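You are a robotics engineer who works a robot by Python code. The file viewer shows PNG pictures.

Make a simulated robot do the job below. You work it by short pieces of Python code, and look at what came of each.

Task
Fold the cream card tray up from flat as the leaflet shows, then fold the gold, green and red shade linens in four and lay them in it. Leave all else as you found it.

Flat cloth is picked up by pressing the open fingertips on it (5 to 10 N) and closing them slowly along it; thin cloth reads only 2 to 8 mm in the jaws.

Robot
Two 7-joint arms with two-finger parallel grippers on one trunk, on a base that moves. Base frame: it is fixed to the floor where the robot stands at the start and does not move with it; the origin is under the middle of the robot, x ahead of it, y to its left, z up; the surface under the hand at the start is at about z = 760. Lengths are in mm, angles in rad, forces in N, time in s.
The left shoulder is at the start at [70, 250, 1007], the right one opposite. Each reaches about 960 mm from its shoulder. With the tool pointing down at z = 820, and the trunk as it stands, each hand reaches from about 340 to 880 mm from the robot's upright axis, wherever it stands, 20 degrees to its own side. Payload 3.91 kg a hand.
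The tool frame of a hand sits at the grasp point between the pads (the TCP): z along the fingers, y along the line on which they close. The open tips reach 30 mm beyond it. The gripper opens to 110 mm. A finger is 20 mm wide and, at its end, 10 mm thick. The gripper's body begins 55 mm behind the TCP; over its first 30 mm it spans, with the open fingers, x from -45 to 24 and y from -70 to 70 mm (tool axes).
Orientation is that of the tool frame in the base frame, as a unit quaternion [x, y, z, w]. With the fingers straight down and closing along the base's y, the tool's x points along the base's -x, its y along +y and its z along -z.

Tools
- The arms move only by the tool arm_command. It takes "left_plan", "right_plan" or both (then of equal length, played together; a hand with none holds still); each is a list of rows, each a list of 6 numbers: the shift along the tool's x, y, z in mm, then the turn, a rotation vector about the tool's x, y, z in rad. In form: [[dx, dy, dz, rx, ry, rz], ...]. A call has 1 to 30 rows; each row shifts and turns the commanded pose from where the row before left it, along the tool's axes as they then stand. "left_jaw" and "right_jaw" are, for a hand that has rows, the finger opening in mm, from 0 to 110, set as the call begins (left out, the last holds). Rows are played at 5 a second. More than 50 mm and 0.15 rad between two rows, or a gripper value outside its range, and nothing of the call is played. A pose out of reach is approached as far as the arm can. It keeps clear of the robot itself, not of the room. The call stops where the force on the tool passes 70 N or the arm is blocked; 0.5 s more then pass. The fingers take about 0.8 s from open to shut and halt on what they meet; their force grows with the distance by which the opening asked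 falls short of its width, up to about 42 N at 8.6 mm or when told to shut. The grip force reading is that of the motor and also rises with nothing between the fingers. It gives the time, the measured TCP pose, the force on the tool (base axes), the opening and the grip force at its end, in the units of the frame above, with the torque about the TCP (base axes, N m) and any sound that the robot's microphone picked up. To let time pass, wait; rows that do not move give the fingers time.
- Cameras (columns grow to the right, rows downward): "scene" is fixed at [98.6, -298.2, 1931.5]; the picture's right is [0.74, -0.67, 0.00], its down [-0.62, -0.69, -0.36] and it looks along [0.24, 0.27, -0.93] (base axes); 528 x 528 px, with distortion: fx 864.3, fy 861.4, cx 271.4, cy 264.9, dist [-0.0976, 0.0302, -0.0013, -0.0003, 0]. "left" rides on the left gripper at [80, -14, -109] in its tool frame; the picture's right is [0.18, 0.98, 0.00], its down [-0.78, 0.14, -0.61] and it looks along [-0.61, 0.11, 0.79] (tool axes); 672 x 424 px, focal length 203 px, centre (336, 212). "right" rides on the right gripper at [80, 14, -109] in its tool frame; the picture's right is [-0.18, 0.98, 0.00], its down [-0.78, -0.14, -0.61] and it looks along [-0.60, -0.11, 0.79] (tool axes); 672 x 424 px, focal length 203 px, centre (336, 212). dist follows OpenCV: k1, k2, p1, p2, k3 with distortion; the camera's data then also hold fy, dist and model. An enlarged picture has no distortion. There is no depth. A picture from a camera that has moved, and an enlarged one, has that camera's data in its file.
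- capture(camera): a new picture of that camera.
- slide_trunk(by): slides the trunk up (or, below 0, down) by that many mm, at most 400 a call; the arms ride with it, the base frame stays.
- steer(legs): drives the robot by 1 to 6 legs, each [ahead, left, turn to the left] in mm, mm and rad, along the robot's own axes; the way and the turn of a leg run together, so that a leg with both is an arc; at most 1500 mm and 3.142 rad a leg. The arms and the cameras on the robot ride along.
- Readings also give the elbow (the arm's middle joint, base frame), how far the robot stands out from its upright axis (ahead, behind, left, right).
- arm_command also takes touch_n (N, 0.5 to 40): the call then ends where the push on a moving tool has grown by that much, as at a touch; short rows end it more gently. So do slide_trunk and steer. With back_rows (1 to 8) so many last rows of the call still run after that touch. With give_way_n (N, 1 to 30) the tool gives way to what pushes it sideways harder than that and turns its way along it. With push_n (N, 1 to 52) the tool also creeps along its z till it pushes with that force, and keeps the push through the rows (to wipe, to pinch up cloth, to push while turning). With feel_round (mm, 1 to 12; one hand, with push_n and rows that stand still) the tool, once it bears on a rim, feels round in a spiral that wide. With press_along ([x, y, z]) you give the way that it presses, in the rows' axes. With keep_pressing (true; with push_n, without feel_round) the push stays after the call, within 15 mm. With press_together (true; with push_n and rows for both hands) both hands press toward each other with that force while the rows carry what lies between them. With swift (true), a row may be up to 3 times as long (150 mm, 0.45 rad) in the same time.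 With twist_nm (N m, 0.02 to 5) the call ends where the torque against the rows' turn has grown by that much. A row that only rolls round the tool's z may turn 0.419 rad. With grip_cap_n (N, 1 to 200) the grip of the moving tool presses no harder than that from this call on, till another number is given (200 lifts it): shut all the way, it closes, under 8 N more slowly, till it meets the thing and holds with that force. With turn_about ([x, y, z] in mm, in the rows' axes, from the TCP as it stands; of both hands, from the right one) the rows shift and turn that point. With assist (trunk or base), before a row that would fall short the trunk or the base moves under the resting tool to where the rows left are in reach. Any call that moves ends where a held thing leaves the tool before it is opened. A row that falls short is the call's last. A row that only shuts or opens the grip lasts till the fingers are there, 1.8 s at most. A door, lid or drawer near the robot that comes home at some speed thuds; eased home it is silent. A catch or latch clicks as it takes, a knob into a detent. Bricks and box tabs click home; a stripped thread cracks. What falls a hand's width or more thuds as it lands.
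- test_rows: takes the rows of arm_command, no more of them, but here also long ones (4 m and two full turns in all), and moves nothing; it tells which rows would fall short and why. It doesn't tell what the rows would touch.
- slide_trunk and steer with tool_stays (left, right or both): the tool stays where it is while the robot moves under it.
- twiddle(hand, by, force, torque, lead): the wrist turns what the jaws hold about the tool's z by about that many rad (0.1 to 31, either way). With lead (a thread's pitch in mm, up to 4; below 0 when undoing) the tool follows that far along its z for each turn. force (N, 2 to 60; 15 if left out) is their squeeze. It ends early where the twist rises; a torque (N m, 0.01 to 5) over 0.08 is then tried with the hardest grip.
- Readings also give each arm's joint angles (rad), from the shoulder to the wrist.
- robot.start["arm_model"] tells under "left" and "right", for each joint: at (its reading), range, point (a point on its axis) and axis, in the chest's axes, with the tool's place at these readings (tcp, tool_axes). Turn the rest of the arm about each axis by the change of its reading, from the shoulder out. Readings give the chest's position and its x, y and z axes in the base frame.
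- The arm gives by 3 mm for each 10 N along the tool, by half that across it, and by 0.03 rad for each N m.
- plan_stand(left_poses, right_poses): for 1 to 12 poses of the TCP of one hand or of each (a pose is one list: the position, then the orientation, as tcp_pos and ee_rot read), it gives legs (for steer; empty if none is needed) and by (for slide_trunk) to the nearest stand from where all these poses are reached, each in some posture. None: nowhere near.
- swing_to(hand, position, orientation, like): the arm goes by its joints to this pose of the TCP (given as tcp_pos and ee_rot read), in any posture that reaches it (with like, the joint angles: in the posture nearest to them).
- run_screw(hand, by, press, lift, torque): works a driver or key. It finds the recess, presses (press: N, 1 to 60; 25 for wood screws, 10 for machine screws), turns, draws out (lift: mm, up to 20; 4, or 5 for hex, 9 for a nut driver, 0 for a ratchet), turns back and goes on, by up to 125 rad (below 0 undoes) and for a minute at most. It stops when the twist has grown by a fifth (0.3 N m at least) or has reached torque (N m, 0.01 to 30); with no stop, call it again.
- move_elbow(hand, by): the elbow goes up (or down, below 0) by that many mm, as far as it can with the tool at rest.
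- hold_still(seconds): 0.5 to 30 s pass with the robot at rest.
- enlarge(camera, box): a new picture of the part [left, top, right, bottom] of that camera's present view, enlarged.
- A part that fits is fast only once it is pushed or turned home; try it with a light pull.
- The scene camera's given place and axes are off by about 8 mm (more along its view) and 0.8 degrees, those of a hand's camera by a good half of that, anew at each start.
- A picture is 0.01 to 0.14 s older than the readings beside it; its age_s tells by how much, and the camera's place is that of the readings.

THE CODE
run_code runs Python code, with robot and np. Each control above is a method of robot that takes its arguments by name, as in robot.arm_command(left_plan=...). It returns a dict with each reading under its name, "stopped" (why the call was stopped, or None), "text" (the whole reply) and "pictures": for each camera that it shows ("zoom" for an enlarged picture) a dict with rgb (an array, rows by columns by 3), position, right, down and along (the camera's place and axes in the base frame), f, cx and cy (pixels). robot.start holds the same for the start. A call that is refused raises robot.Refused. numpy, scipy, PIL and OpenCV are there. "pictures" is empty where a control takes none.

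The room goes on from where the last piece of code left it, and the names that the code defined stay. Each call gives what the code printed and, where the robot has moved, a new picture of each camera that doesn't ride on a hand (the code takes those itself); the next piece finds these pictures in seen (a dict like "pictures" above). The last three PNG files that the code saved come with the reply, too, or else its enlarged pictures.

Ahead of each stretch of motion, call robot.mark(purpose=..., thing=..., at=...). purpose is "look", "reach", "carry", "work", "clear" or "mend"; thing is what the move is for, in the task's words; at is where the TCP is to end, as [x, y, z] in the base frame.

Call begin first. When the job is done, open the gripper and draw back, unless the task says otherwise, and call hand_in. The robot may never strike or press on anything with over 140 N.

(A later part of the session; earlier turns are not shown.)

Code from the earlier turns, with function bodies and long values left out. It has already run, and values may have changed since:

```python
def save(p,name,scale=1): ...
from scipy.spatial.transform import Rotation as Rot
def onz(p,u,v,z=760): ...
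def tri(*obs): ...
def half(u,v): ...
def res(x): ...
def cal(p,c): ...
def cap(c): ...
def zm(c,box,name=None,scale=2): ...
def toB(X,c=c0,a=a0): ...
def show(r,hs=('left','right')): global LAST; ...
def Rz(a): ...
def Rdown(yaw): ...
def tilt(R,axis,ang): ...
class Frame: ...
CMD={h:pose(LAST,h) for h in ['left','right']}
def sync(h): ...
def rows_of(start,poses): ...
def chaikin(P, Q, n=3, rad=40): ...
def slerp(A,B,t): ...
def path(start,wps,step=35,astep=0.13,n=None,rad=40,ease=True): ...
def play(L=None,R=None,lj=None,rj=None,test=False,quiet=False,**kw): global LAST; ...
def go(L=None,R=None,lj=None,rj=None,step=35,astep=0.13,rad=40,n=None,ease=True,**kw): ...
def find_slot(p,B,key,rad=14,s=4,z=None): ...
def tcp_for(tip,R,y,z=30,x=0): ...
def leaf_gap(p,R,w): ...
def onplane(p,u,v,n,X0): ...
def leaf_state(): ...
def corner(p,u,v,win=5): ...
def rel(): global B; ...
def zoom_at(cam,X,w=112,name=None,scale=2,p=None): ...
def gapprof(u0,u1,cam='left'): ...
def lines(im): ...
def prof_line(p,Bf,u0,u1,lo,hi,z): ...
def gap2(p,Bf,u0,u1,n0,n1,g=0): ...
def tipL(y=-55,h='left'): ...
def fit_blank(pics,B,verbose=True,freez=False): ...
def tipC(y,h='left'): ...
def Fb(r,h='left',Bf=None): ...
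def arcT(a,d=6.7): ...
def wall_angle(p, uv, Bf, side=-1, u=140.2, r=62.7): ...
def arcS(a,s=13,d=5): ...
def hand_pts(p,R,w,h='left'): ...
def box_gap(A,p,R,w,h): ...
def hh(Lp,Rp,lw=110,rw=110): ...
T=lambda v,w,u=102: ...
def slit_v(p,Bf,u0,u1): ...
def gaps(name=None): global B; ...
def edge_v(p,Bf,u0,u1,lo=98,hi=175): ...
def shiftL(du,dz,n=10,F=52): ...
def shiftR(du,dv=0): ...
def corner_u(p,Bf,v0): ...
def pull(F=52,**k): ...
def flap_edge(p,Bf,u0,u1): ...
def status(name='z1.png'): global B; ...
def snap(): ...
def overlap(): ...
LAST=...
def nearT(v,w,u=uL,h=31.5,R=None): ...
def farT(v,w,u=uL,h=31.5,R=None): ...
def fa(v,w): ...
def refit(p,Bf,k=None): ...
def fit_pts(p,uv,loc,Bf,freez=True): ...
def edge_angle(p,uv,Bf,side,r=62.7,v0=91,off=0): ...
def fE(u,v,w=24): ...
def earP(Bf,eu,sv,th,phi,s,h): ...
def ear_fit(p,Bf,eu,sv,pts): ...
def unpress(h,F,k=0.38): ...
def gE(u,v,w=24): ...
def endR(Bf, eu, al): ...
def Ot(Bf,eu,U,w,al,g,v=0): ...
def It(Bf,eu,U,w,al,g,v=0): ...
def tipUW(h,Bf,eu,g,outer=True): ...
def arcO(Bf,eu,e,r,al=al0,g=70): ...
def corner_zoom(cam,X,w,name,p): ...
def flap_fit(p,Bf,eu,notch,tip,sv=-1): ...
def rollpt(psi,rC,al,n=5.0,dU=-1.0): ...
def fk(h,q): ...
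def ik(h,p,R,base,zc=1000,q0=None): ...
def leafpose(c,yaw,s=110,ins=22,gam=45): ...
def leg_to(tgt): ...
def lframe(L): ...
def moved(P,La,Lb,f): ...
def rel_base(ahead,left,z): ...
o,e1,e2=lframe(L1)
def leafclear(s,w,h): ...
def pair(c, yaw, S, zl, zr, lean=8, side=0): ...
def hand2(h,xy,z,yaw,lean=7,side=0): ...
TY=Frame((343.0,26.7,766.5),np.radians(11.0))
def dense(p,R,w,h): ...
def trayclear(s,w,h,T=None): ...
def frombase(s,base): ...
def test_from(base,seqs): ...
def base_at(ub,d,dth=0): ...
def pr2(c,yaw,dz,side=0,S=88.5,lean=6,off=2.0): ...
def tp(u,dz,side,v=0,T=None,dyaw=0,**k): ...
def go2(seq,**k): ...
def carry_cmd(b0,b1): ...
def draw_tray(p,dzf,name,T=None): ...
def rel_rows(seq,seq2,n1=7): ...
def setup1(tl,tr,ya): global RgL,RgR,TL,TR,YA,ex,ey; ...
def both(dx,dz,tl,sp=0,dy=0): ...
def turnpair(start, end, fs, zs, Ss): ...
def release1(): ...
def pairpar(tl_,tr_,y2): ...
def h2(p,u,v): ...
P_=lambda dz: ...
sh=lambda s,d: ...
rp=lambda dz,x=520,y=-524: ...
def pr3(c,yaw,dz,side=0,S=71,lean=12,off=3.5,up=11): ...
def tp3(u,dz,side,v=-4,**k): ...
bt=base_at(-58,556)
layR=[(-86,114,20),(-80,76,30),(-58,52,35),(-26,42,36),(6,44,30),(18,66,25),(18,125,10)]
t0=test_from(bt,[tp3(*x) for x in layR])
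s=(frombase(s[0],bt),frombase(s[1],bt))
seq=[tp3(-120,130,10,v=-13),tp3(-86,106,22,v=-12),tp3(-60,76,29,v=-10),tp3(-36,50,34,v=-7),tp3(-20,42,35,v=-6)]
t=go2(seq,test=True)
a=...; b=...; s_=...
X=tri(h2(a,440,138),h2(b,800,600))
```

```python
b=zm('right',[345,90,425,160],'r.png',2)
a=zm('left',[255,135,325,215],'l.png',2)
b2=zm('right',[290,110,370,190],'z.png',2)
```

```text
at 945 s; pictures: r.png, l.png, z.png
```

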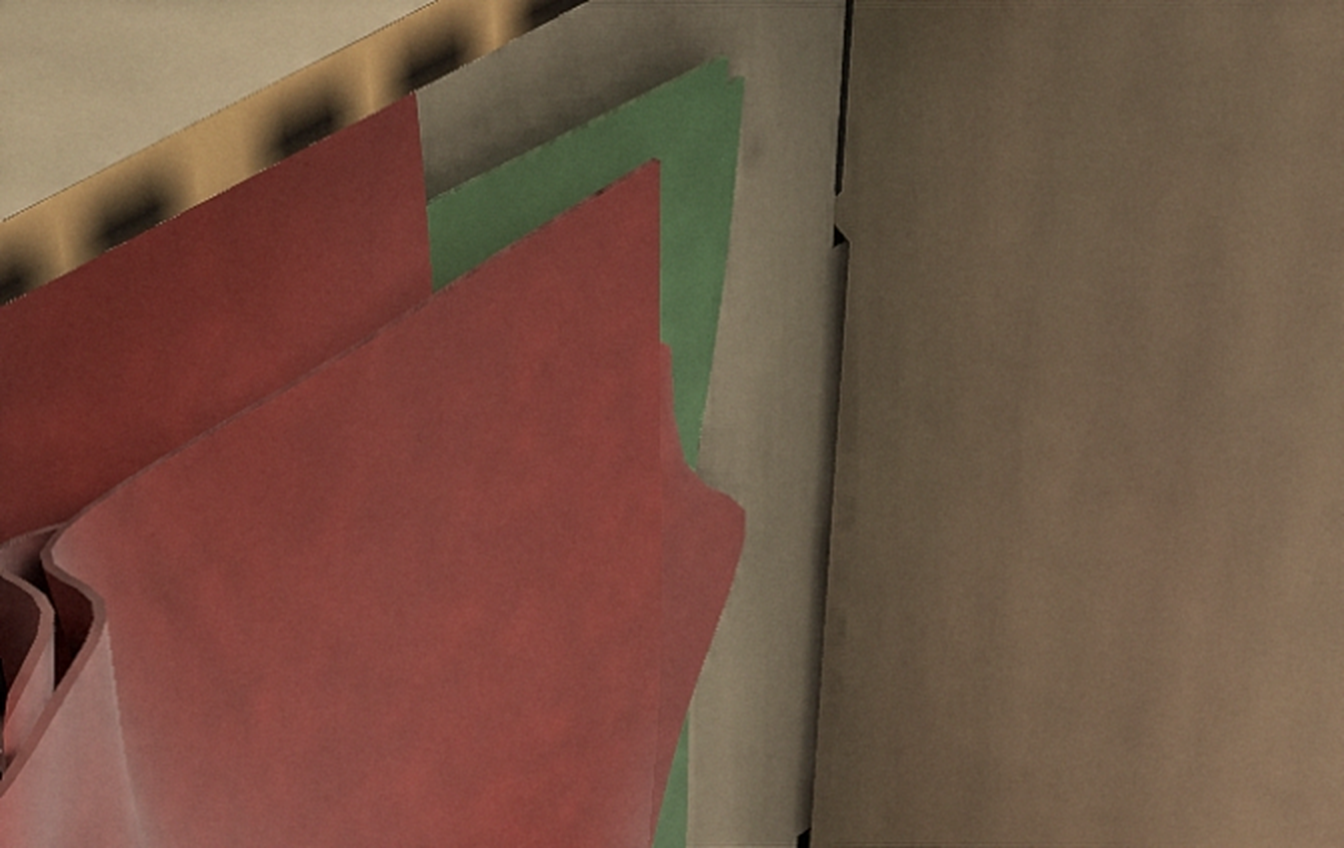

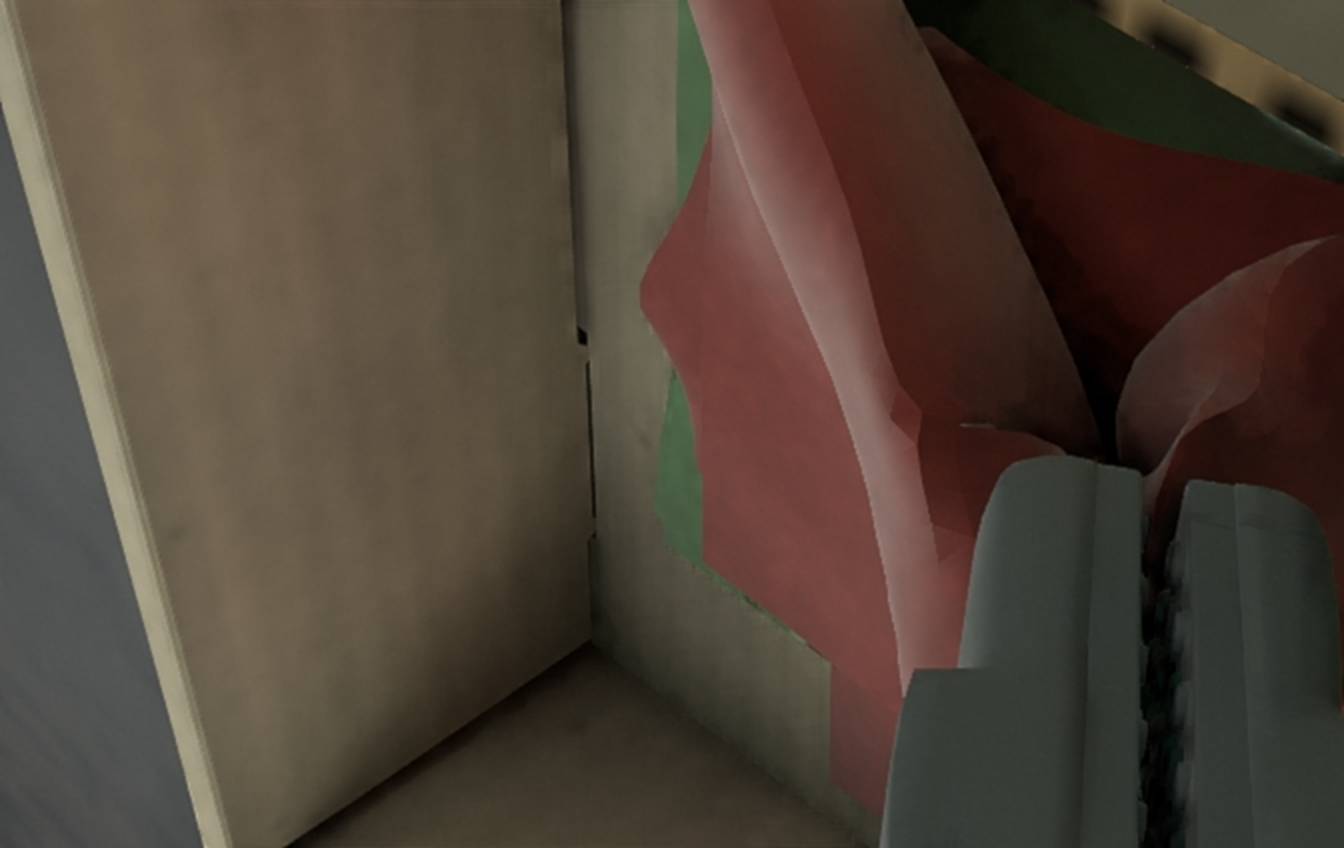

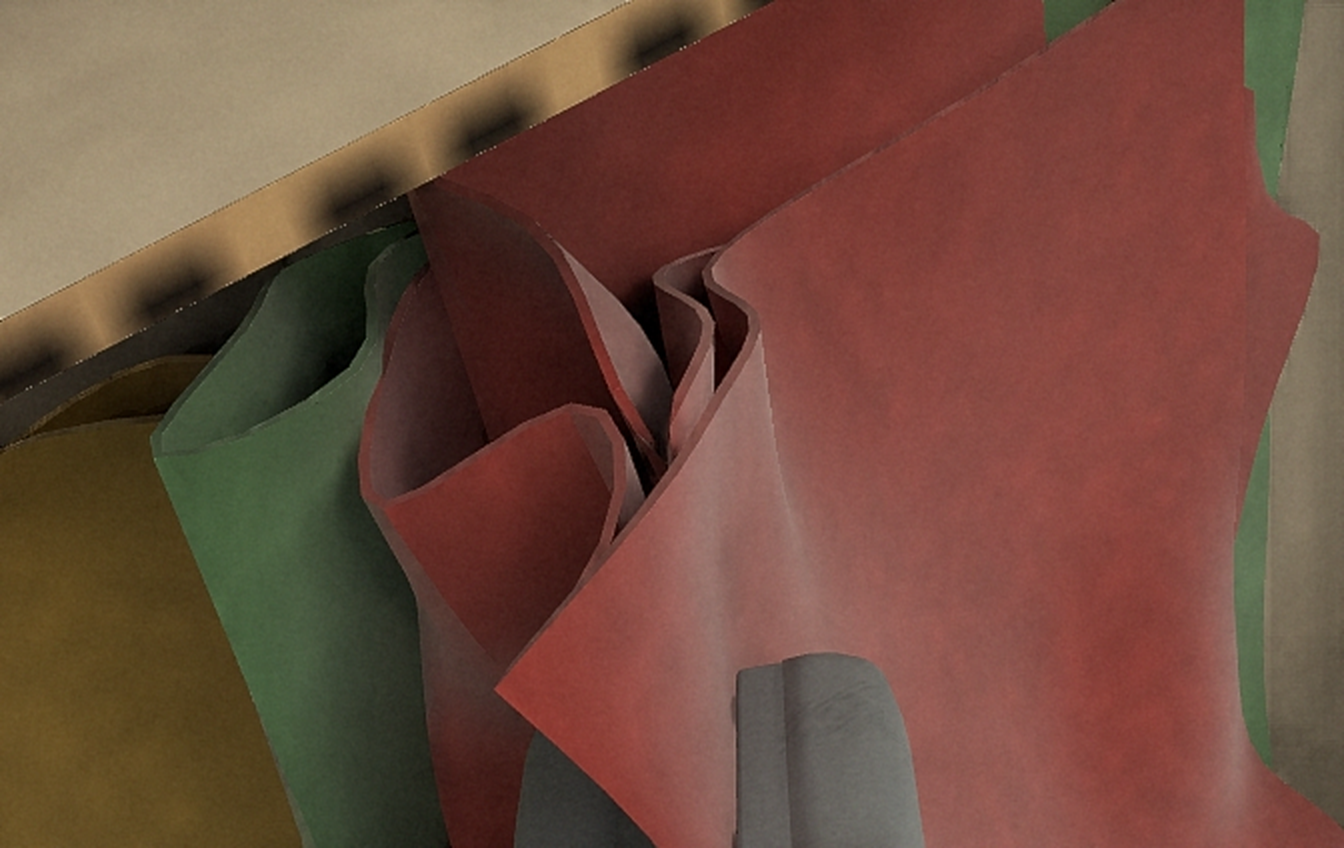

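```python
seq=[tp3(0,32,34,v=-7),tp3(18,25,30,v=-7)]
for a_,b_ in seq: print(trayclear(a_,18,'left'),trayclear(b_,18,'right'))
t=go2(seq,test=True)
if 'every row' in t['text']:
    r=go2(seq,step=12,astep=0.08,rad=10)
    pl=cap('left');pr=cap('right')
    a=zm('left',[200,80,400,240],'l.png',2);b=zm('right',[290,70,490,250],'r.png',2)
    s_=zm('scene',[190,250,360,420],'s.png',2)
```

```text
[25, 122, 4, 106] [19, 122, 91, 16]
[13, 138, 4, 106] [7, 140, 91, 16]
every row is in reach
t 946.2 stopped None
  left pos [288.3, 51.7, 822.4] F [0.6, -0.7, 0.1] T [0.1, -0.01, 0.05] w 2.0 gf 21.6 q [1.375, 0.826, -1.407, 2.154, 1.389, -1.107, 1.377]
  right pos [370.7, 69.0, 816.7] F [0.4, -0.5, 0.5] T [-0.02, 0.06, -0.04] w 2.8 gf 21.4 q [1.778, -0.264, -2.046, 0.946, -1.124, 1.84, 1.152]
  {"left joints allow a turn about the tool's z of": [2.967, -1.571], "right joints allow a turn about the tool's z of": [1.92, -4.189]}
  err left [-0.24  0.26  0.16] 0.0032
  err right [ 0.5   0.16 -0.41] 0.0004
at 946 s; pictures: scene, l.png, r.png, s.png
```

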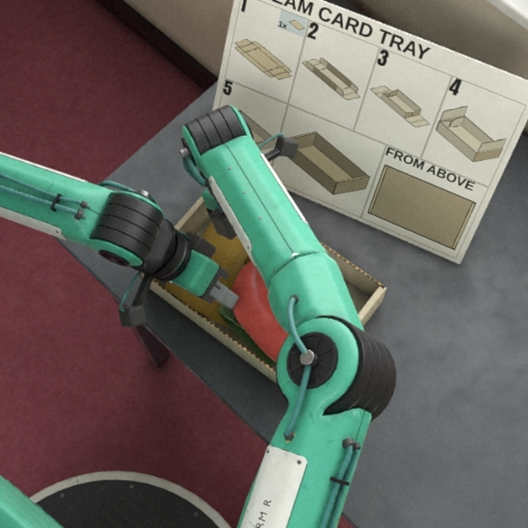

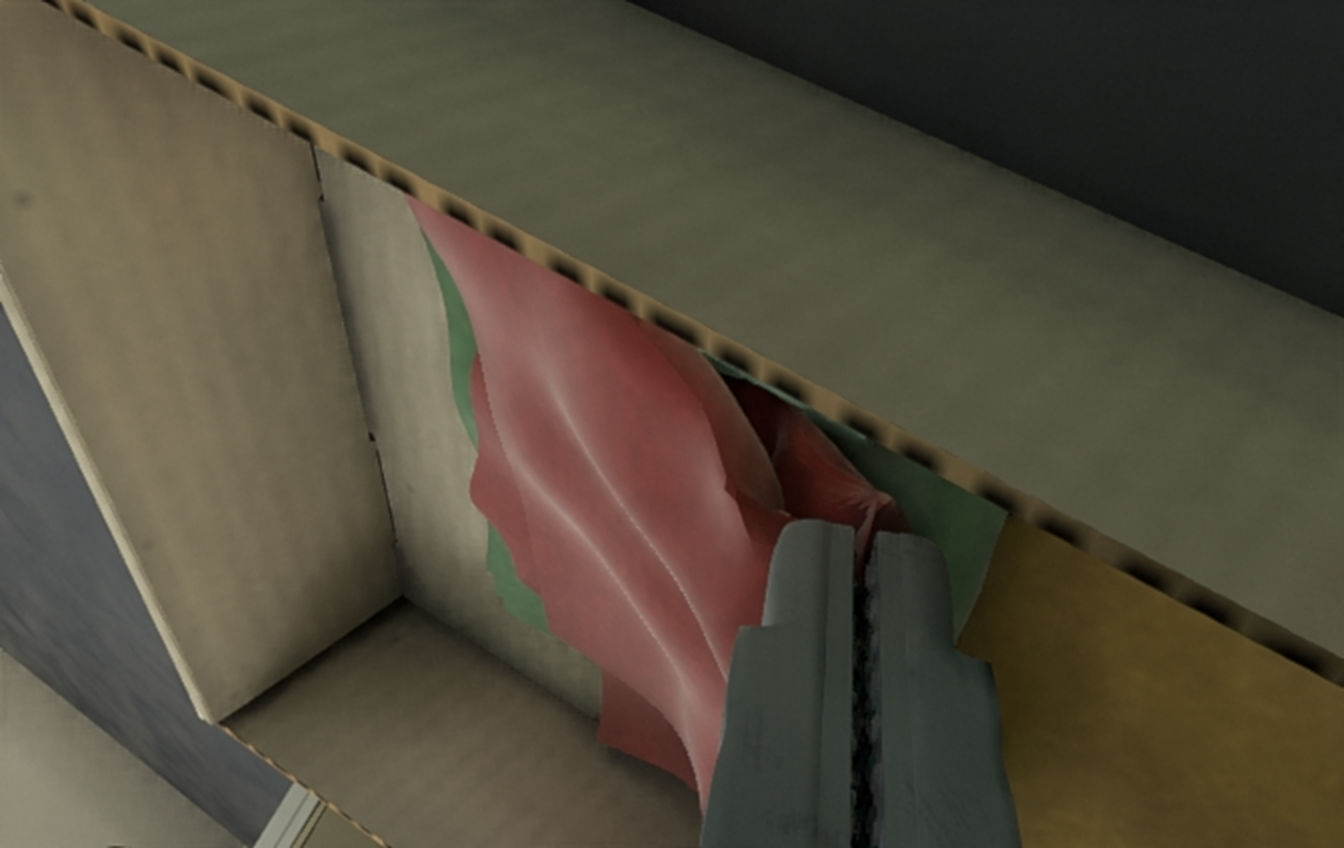

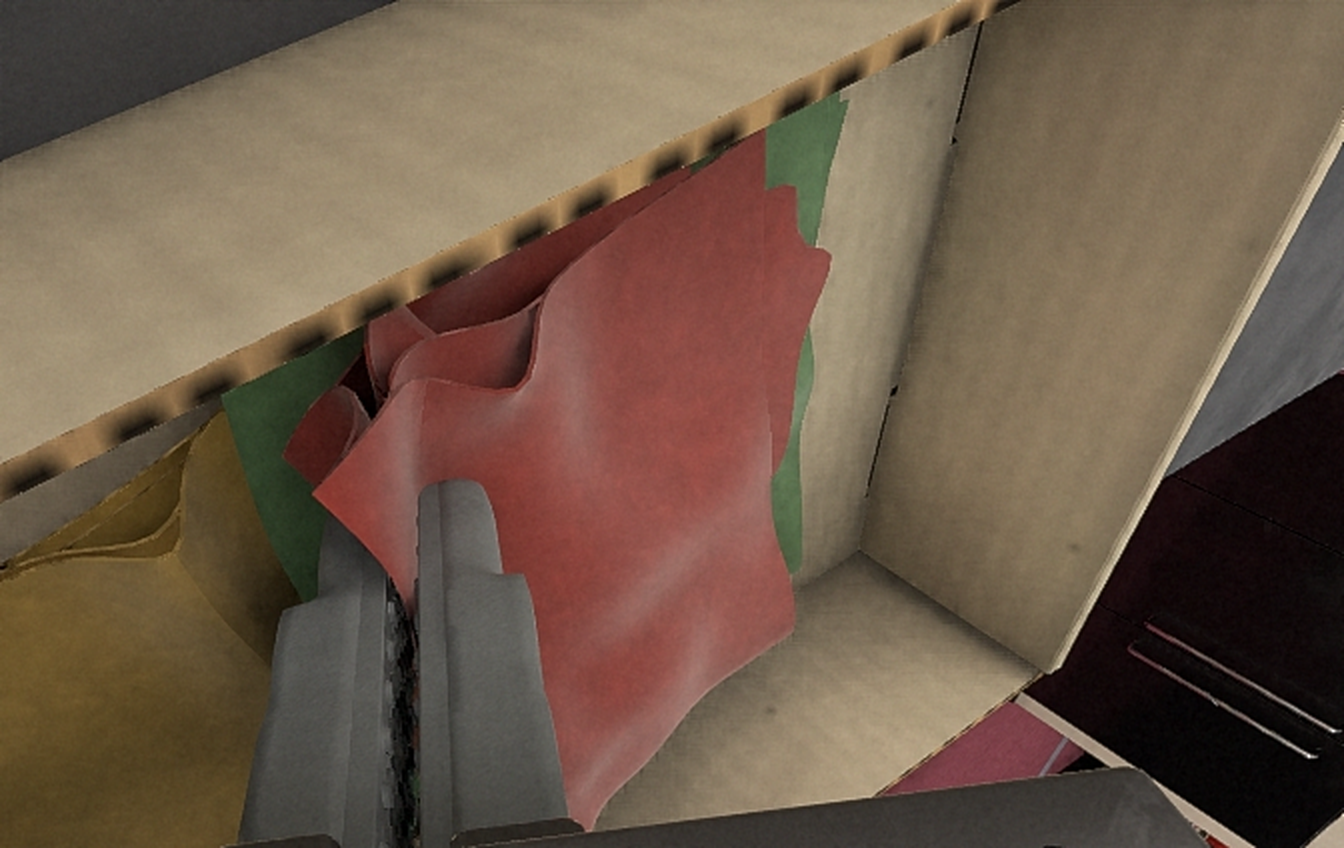

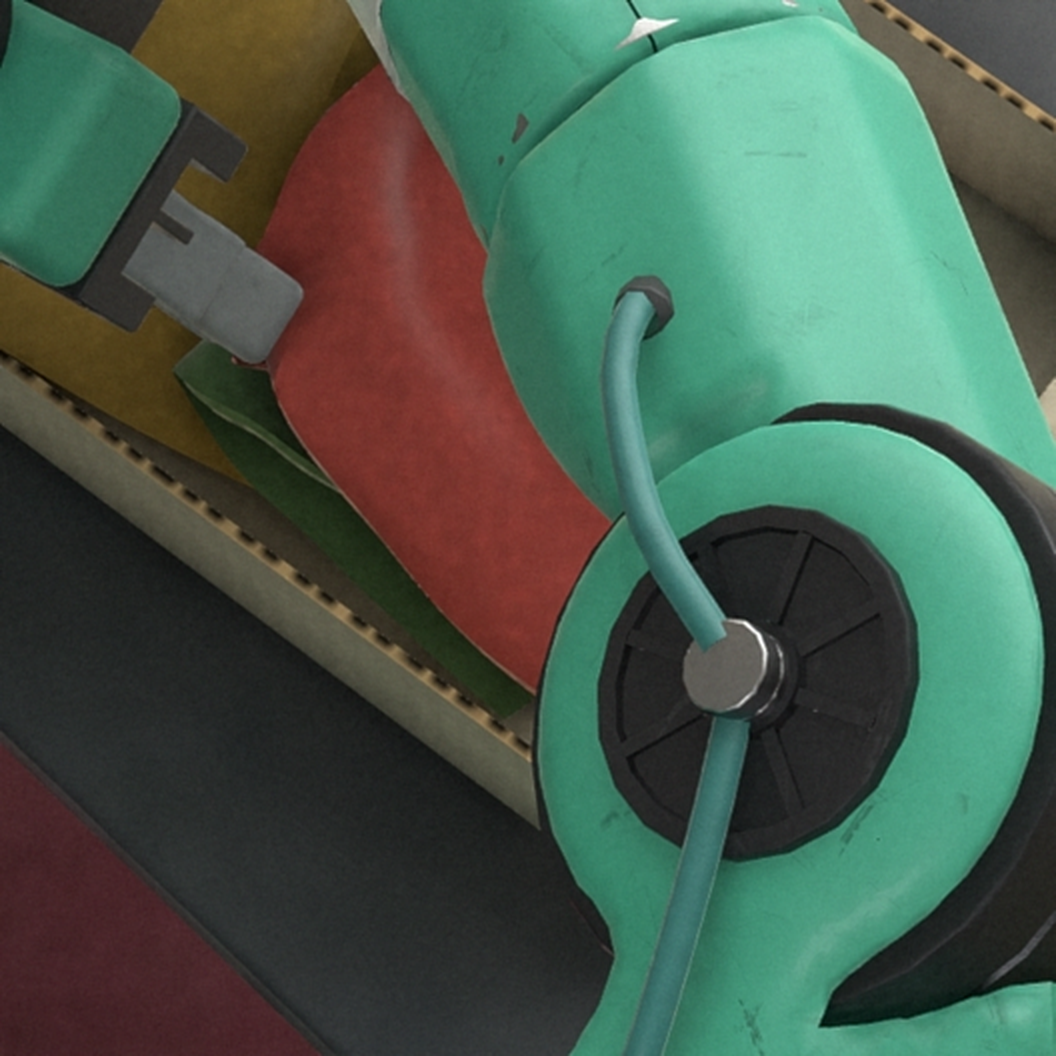

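```python
seq=[tp3(2,66,23,v=-6),tp3(-38,108,12,v=-5),tp3(-72,138,4),tp3(-84,205,0)]
t=go2(seq,test=True)
if 'every row' in t['text']:
    robot.mark(purpose='mend',thing='red linen: lift it out to refold it',at=seq[-1][0][0].tolist())
    r=go2(seq,step=20,astep=0.08,rad=20)
    pl=cap('left');pr=cap('right')
    a=zm('left',[270,60,540,250],'l.png',2);b=zm('right',[130,60,400,250],'r.png',2)
    s_=zm('scene',[130,170,400,440],'s.png',2)
```

```text
every row is in reach
t 949.9 stopped None
  left pos [314.6, -67.9, 1007.2] F [0.4, -0.5, 0.1] T [0.05, 0.02, 0.03] w 1.8 gf 20.7 q [1.869, 0.246, -1.401, 1.763, 1.686, -1.74, 1.522]
  right pos [395.2, -46.8, 1001.2] F [0.2, 0.1, -0.5] T [-0.03, 0.05, 0.0] w 2.7 gf 21.1 q [2.018, 0.276, -1.77, 1.354, -0.96, 1.702, 1.061]
  {"left joints allow a turn about the tool's z of": [2.967, -1.396], "right joints allow a turn about the tool's z of": [2.269, -4.189]}
  err left [-0.2   0.02 -0.44] 0.0028
  err right [-0.2  -1.68  0.16] 0.0032
at 950 s; pictures: scene, l.png, r.png, s.png
```

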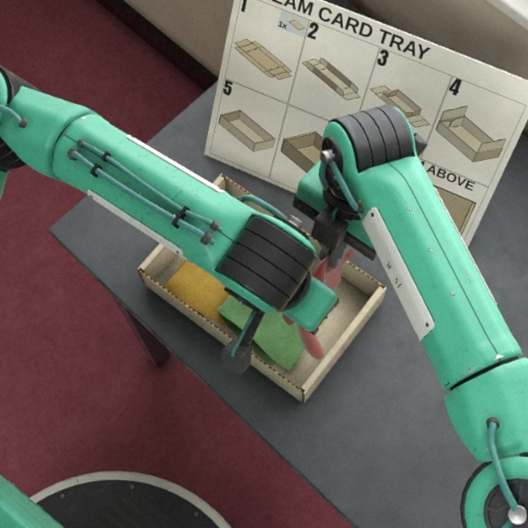

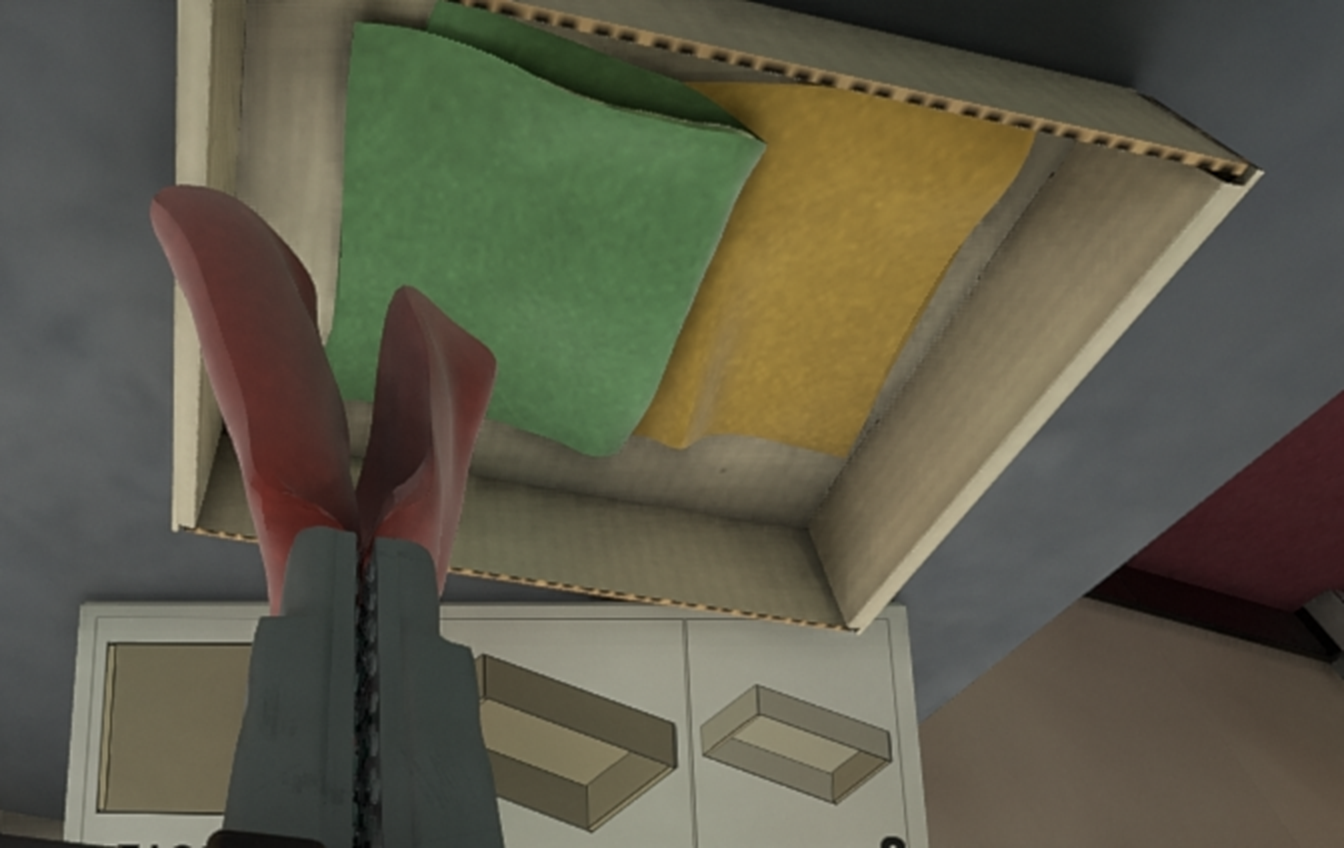

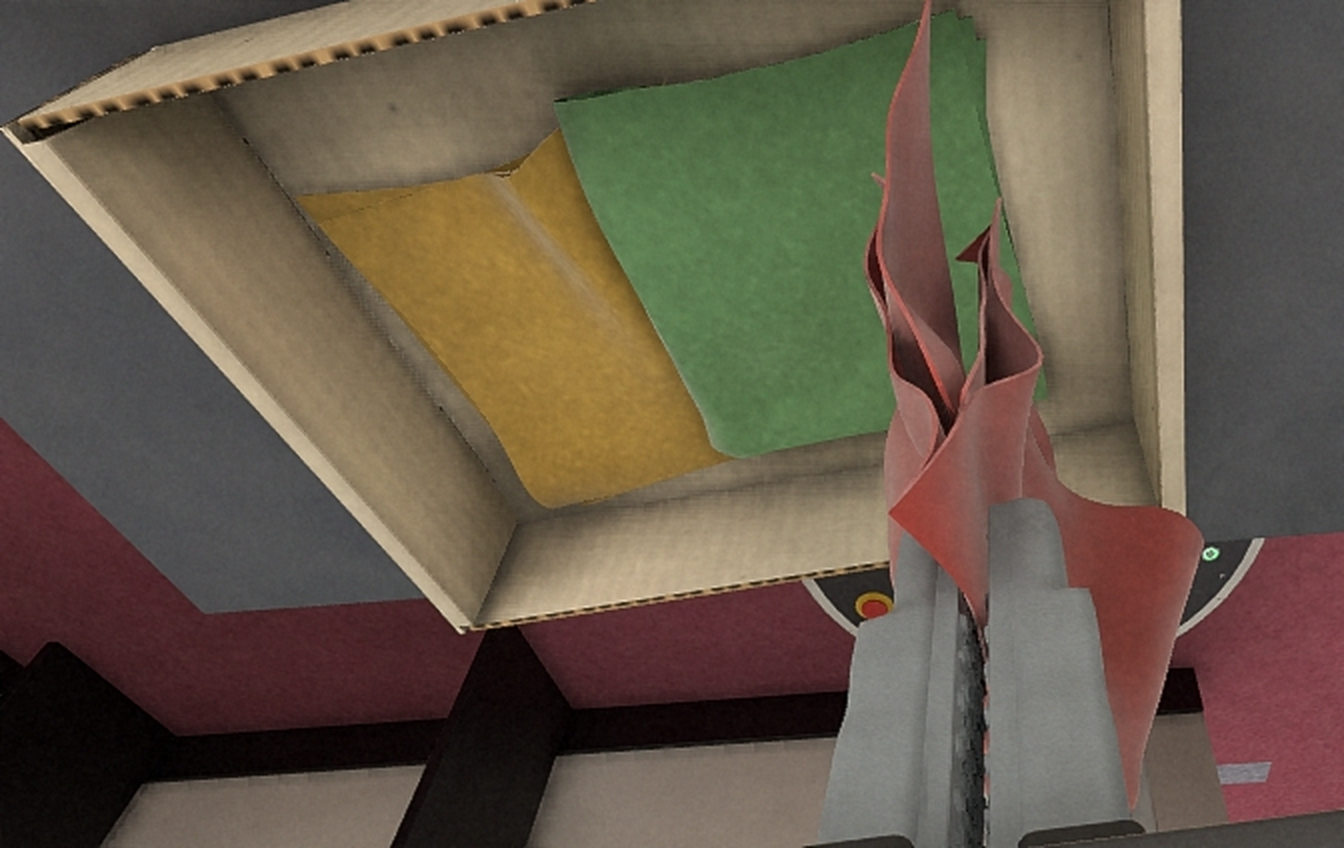

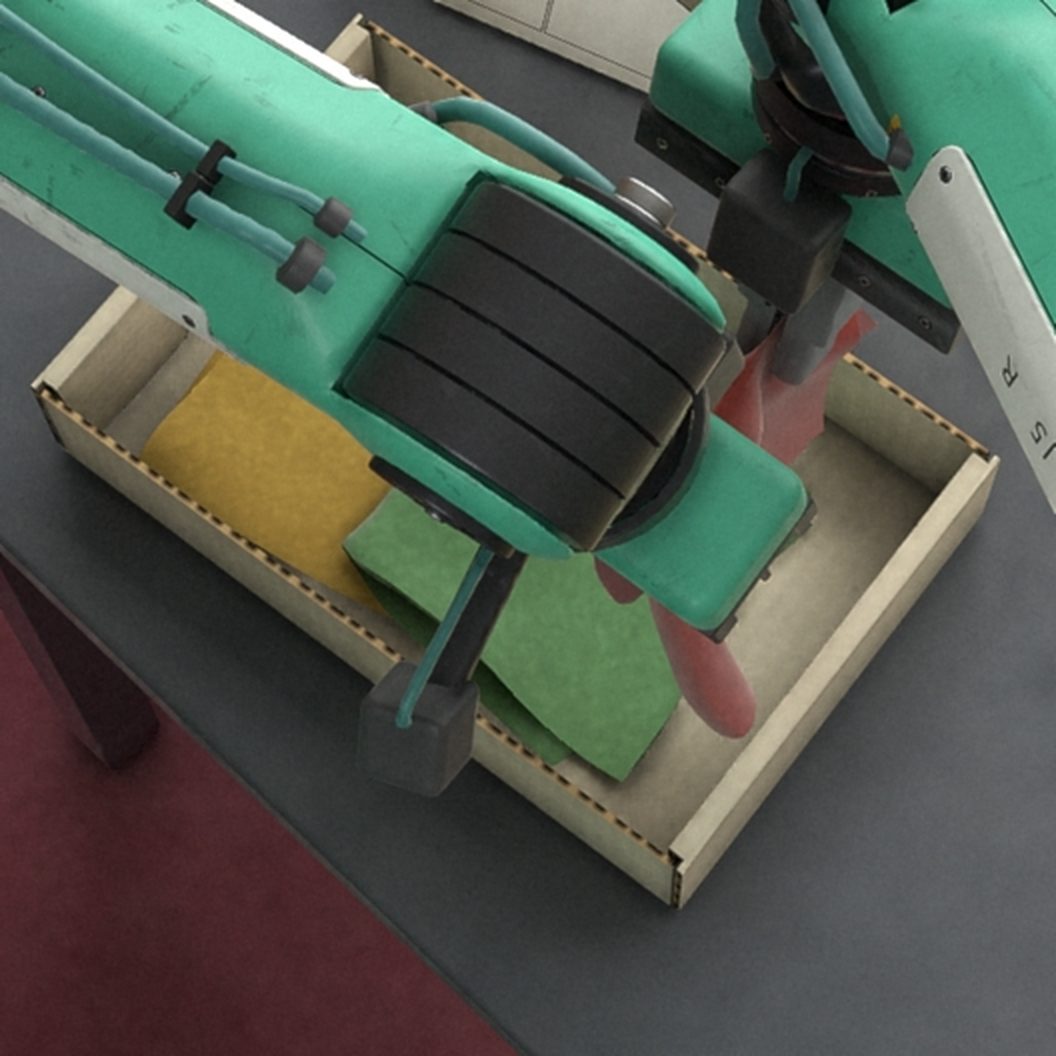

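```python
def rotpair(S_,deg,shift=(0,0,0)):
    piv=S_[0][0]+S_[0][1]@[0,0,12]; M=Rot.from_rotvec(TY.u*np.radians(deg)).as_matrix()
    return tuple((piv+M@(p-piv)+np.array(shift,float),M@R) for p,R in S_)
S0=tp3(-84,205,0)
for dg in(25,50,60):
    s=rotpair(S0,dg,np.array([0,0,dg*1.1])-TY.v*dg*0.4)
    print(dg,[np.round(TY.inv(p+R@[0,0,30])) for p,R in s],np.round(s[1][1][:,2],2),leafclear(s[1],40,'right'),trayclear(s[1],40,'right'))
seq=[rotpair(S0,dg,np.array([0,0,dg*1.1])-TY.v*dg*0.4) for dg in(12,25,38,50)]
t=go2(seq,test=True)
bb=LAST['robot x, y, heading']; zc=LAST['chest position'][2]; q={h:None for h in('left','right')}
for S_ in seq:
    o_=[]
    for h,s in zip(q,S_):
        q[h],e=ik(h,*s,bb,zc,q[h]); P=np.array(fk(h,q[h])[2])@Rz(bb[2]).T+[bb[0],bb[1],zc]; o_.append((e,q[h].tolist(),np.round(TY.inv(P[3])).tolist(),np.round(TY.inv(P[5])).tolist()))
    print(o_)
```

```text
25 [array([-88., -57., 239.]), array([-80.,   4., 203.])] [-0.59 -0.11 -0.8 ] 137 [228, 134, 166, 152]
50 [array([-87., -74., 270.]), array([-80., -34., 212.])] [-0.87 -0.17 -0.47] 119 [218, 123, 149, 121]
60 [array([-87., -81., 283.]), array([-80., -51., 219.])] [-0.93 -0.18 -0.31] 123 [212, 98, 149, 96]
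right hand would fall short: row 7, 8 (row 7: the arm would meet the other arm; short by 6.0 mm and 0.087 rad; the last pose is in reach with the trunk moved by 100.0 mm; with assist the robot looks for a place from which the rows are in reach)
[(0.0, [1.83, 0.22, -1.36, 1.61, 1.85, -1.82, 1.44], [265.0, -112.0, 347.0], [-87.0, -47.0, 444.0]), (0.0, [1.94, 0.22, -1.76, 1.2, -0.84, 1.84, 1.01], [-372.0, -117.0, 381.0], [-80.0, 109.0, 402.0])]
[(0.0, [1.81, 0.18, -1.33, 1.47, 2.02, -1.92, 1.41], [249.0, -108.0, 340.0], [-90.0, -9.0, 454.0]), (0.0, [1.92, 0.18, -1.83, 1.1, -0.65, 1.96, 0.99], [-356.0, -112.0, 373.0], [-82.0, 137.0, 378.0])]
[(0.0, [1.85, 0.16, -1.41, 1.34, 2.26, -1.96, 1.37], [241.0, -110.0, 354.0], [-88.0, 29.0, 453.0]), (2.4, [2.16, -0.04, -2.52, 1.06, -0.02, 1.96, 0.62], [-276.0, -147.0, 450.0], [-84.0, 152.0, 345.0])]
[(0.0, [1.95, 0.13, -1.62, 1.23, 2.57, -1.96, 1.27], [228.0, -121.0, 388.0], [-90.0, 60.0, 442.0]), (15.4, [2.11, 0.06, -2.39, 1.15, -0.0, 1.96, 0.76], [-314.0, -137.0, 434.0], [-97.0, 142.0, 323.0])]
at 950 s; pictures: scene
```

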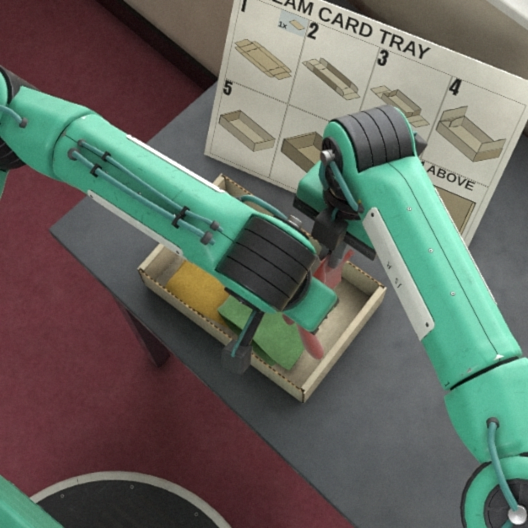

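```python
import inspect
ps=cap('scene'); pl=cap('left'); pr=cap('right')
save(ps,'s.png',2); save(pl,'l.png',2); save(pr,'r.png',2)
```

```text
at 950 s; pictures: s.png, l.png, r.png
```

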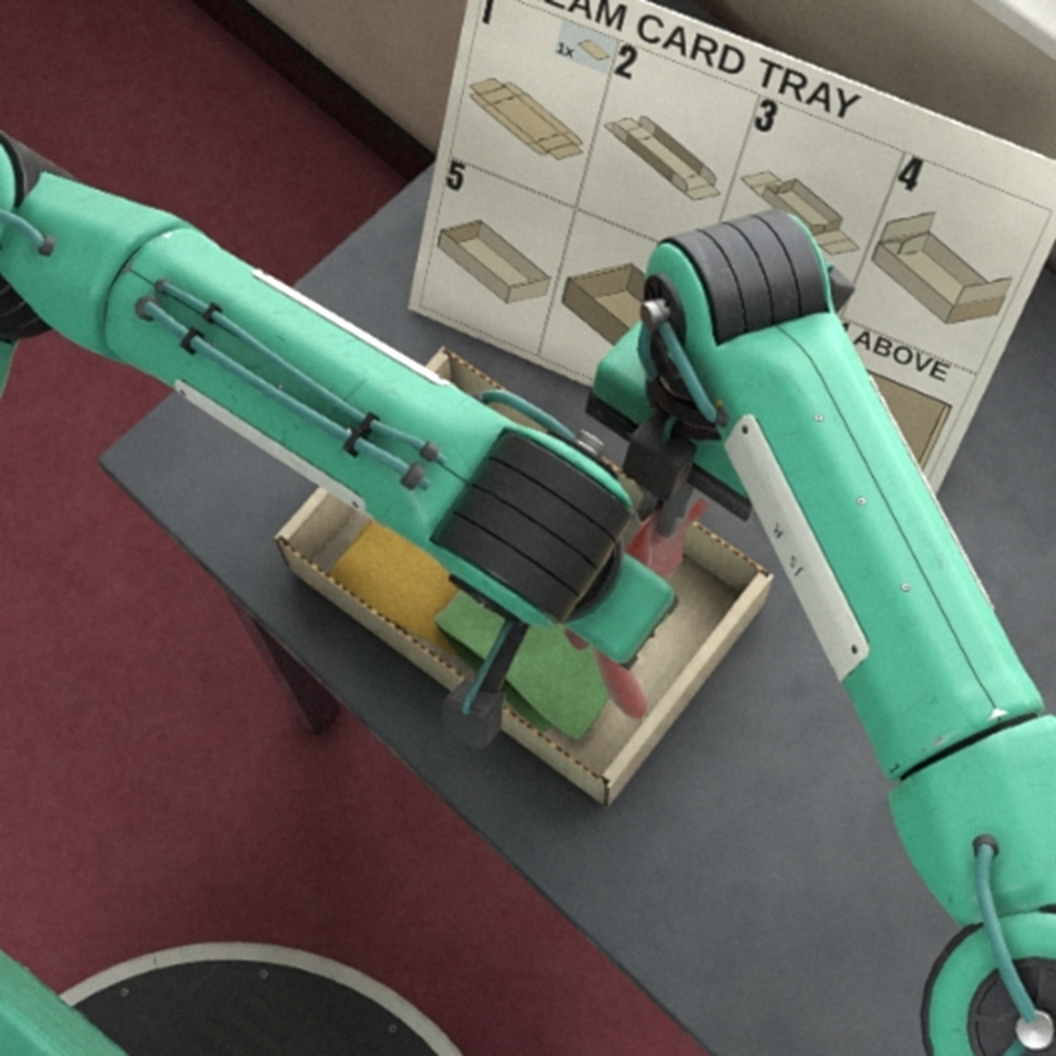

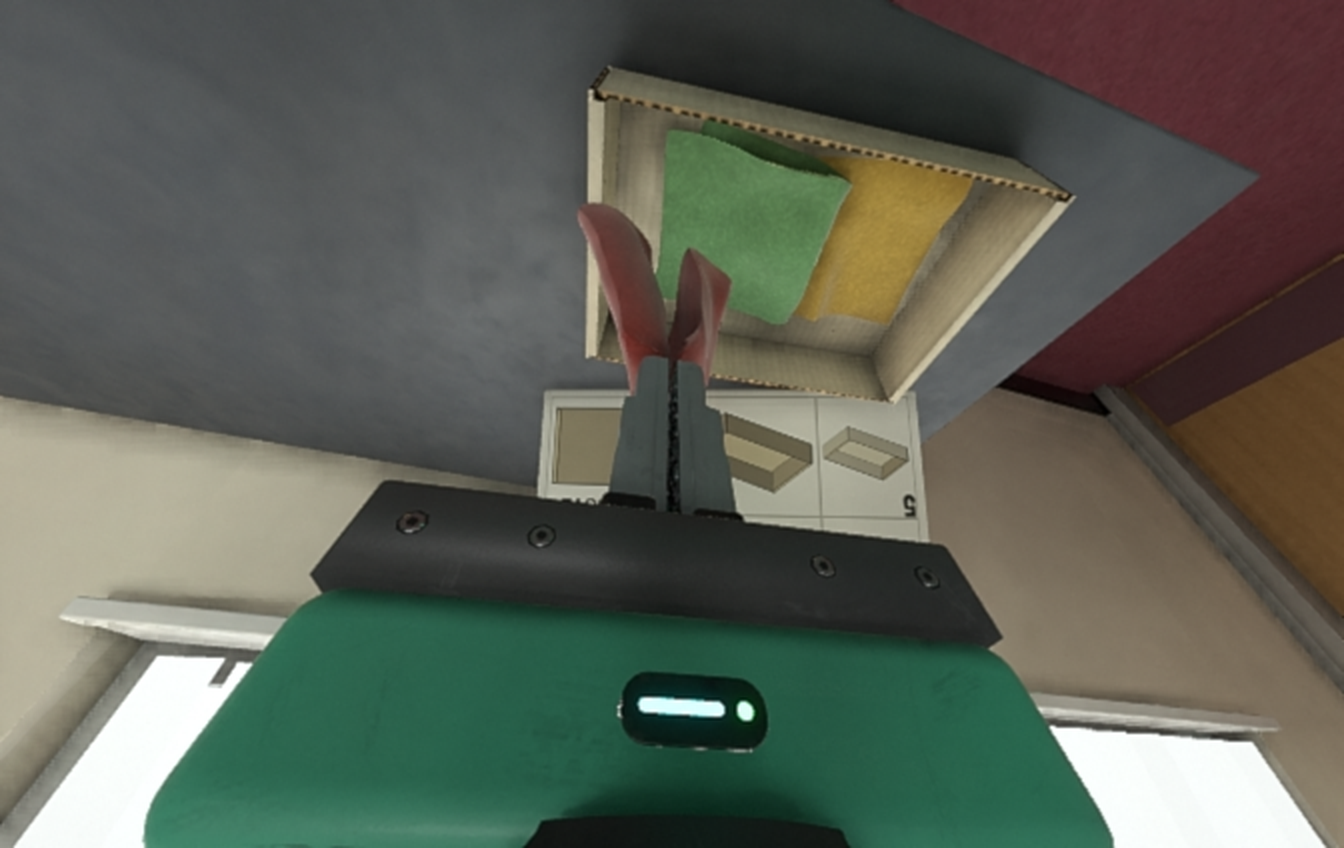

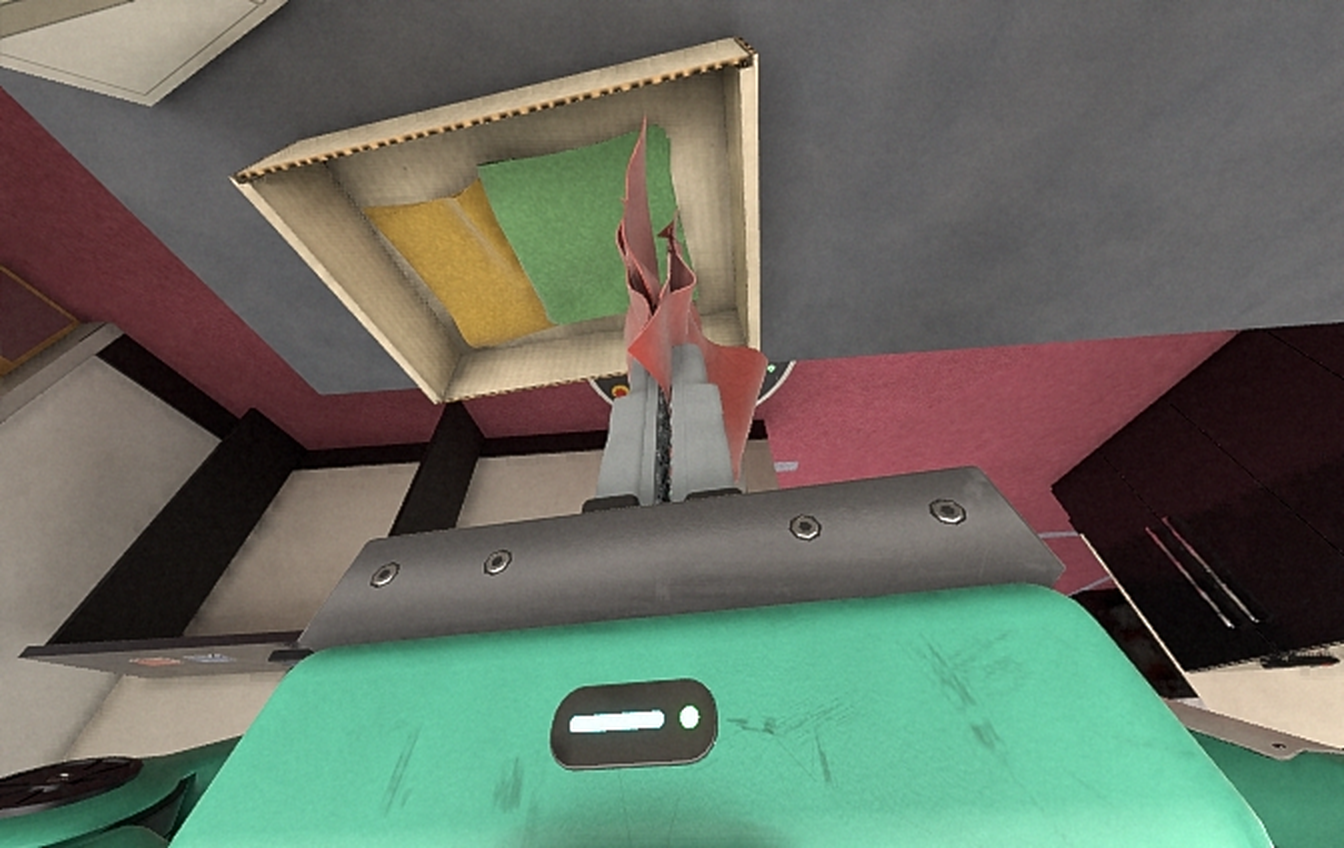

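```python
S0=tp3(-84,205,0)
def tst(seq):
    L=path(CMD['left'],[a for a,b in seq]); R=path(CMD['right'],[b for a,b in seq],n=len(L)); L=path(CMD['left'],[a for a,b in seq],n=len(R))
    t=robot.test_rows(left_plan=rows_of(CMD['left'],L),right_plan=rows_of(CMD['right'],R)); return len(L),t['text']
def yawp(S_,a,piv=None):
    piv=S_[0][0] if piv is None else piv
    M=Rot.from_rotvec([0,0,a]).as_matrix()
    return tuple((piv+M@(p-piv),M@R) for p,R in S_)
for dg in (42,48):
  for dz,dv,yw in [(25,-20,0),(25,-60,0),(25,-20,-0.3),(25,-20,-0.6),(10,-40,-0.45)]:
    seq=[yawp(rotpair(S0,dg*f,np.array([0,0,dz*f])+TY.v*dv*f),yw*f) for f in (0.25,0.5,0.75,1)]
    n,tx=tst(seq)
    print(dg,dz,dv,yw,n,tx[:330].replace('\n',' | '))
print(LAST['text'][:900])
```

```text
42 25 -20 0 7 every row is in reach
42 25 -60 0 7 every row is in reach
42 25 -20 -0.3 8 every row is in reach
42 25 -20 -0.6 9 every row is in reach
42 10 -40 -0.45 8 every row is in reach
48 25 -20 0 8 every row is in reach
48 25 -60 0 8 every row is in reach
48 25 -20 -0.3 8 every row is in reach
48 25 -20 -0.6 9 every row is in reach
48 10 -40 -0.45 9 every row is in reach
t: 949.9
left_tcp_pos: [314.6, -67.9, 1007.2]
left_ee_rot: [-0.095, 0.99, 0.011, 0.105]
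left_ft_force: [0.4, -0.5, 0.1]
left_wrist_torque: [0.05, 0.02, 0.03]
left_grip_width: 1.8
left_grip_force: 20.7
left_joint angles: [1.869, 0.246, -1.401, 1.763, 1.686, -1.74, 1.522]
left_elbow: [179.2, 274.9, 1125.2]
right_tcp_pos: [395.2, -46.8, 1001.2]
right_ee_rot: [0.99, 0.096, -0.103, 0.011]
right_ft_force: [0.2, 0.1, -0.5]
right_wrist_torque: [-0.03, 0.05, 0.0]
right_grip_width: 2.7
right_grip_force: 21.1
right_joint angles: [2.018, 0.276, -1.77, 1.354, -0.96, 1.702, 1.061]
right_elbow: [292.0, -384.1, 1171.3]
left joints allow a turn about the tool's z of: [2.967, -1.396]
right joints allow a turn about the tool's z of: [2.269, -4.189]
trunk travel left (down, up): [-442.0, 498.0]
robot x, y, heading: [-191.3, -136.3, 0.201]
stands out: [720.0, 290.0, 400.0, 420.0]
chest position: [-186.6, -13
at 950 s; pictures: scene
```

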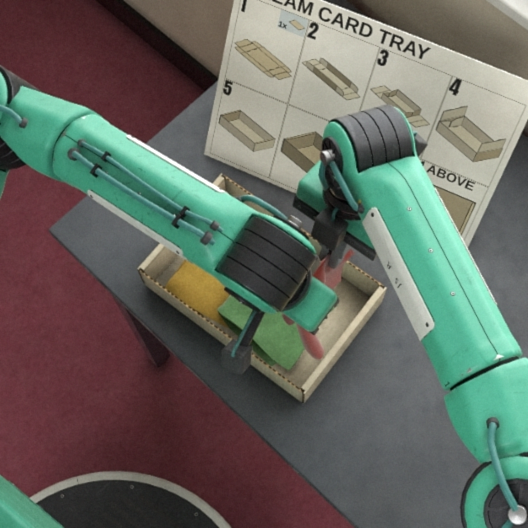

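```python
def S_t(f,dg=46,dz=25,dv=-35): return rotpair(S0,dg*f,np.array([0,0,dz*f])+TY.v*dv*f)
for f in (0.5,1):
    a,b=S_t(f); print(f,a[0].round(),b[0].round(),a[1][:,2].round(2),b[1][:,2].round(2),hh(a,b,3,45),leafclear(b,45,'right'),trayclear(b,45,'right'))
print(tst([S_t(f) for f in (0.25,0.5,0.75,1)]))
```

```text
0.5 [ 302.  -70. 1020.] [374. -49. 981.] [-0.19 -0.04 -0.98] [-0.56 -0.11 -0.82] 17 140 [219, 121, 152, 144]
1 [ 289.  -73. 1031.] [340. -56. 966.] [-0.55 -0.11 -0.83] [-0.83 -0.16 -0.53] 17 120 [202, 105, 120, 102]
(8, 'every row is in reach')
at 950 s; pictures: scene
```

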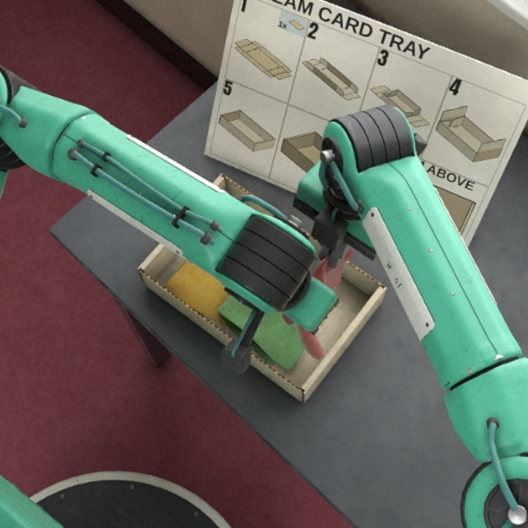

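```python
a,b=S_t(1)
for d in (150,250,350):
    P=b[0]-b[1][:,2]*d-o; print(d,int(-0.866*(P@e1)+0.5*P[2]),int(P@e2),int(P[2]))
assert all((-0.866*((b[0]-b[1][:,2]*d-o)@e1)+0.5*(b[0]-b[1][:,2]*d-o)[2])>110 for d in (150,250,350))
robot.mark(purpose='mend',thing='red linen: hang it from its folded corner so the layers line up',at=[float(x) for x in b[0]])
r=go2([S_t(f) for f in (0.25,0.5,0.75,1)],rad=15)
ps=cap('scene'); pl=cap('left'); pr=cap('right')
save(ps,'s.png',2); save(pl,'l.png',2); save(pr,'r.png',2)
```

```text
150 205 138 279
250 159 121 332
350 114 103 385
t 952.4 stopped None
  left pos [289.6, -72.5, 1030.6] F [0.6, -0.4, -0.2] T [0.02, 0.04, -0.02] w 2.0 gf 20.7 q [1.857, 0.183, -1.489, 1.396, 2.417, -1.901, 1.389]
  right pos [340.6, -57.2, 966.9] F [1.0, 0.6, 0.2] T [-0.04, 0.07, 0.03] w 2.7 gf 21.7 q [1.922, 0.171, -2.018, 1.178, -0.293, 2.002, 0.99]
  {"left joints allow a turn about the tool's z of": [3.142, -1.396], "right joints allow a turn about the tool's z of": [2.269, -4.014]}
  err left [ 0.12  0.34 -0.26] 0.0033
  err right [ 0.2  -1.39  0.68] 0.0047
at 953 s; pictures: scene, s.png, l.png, r.png
```

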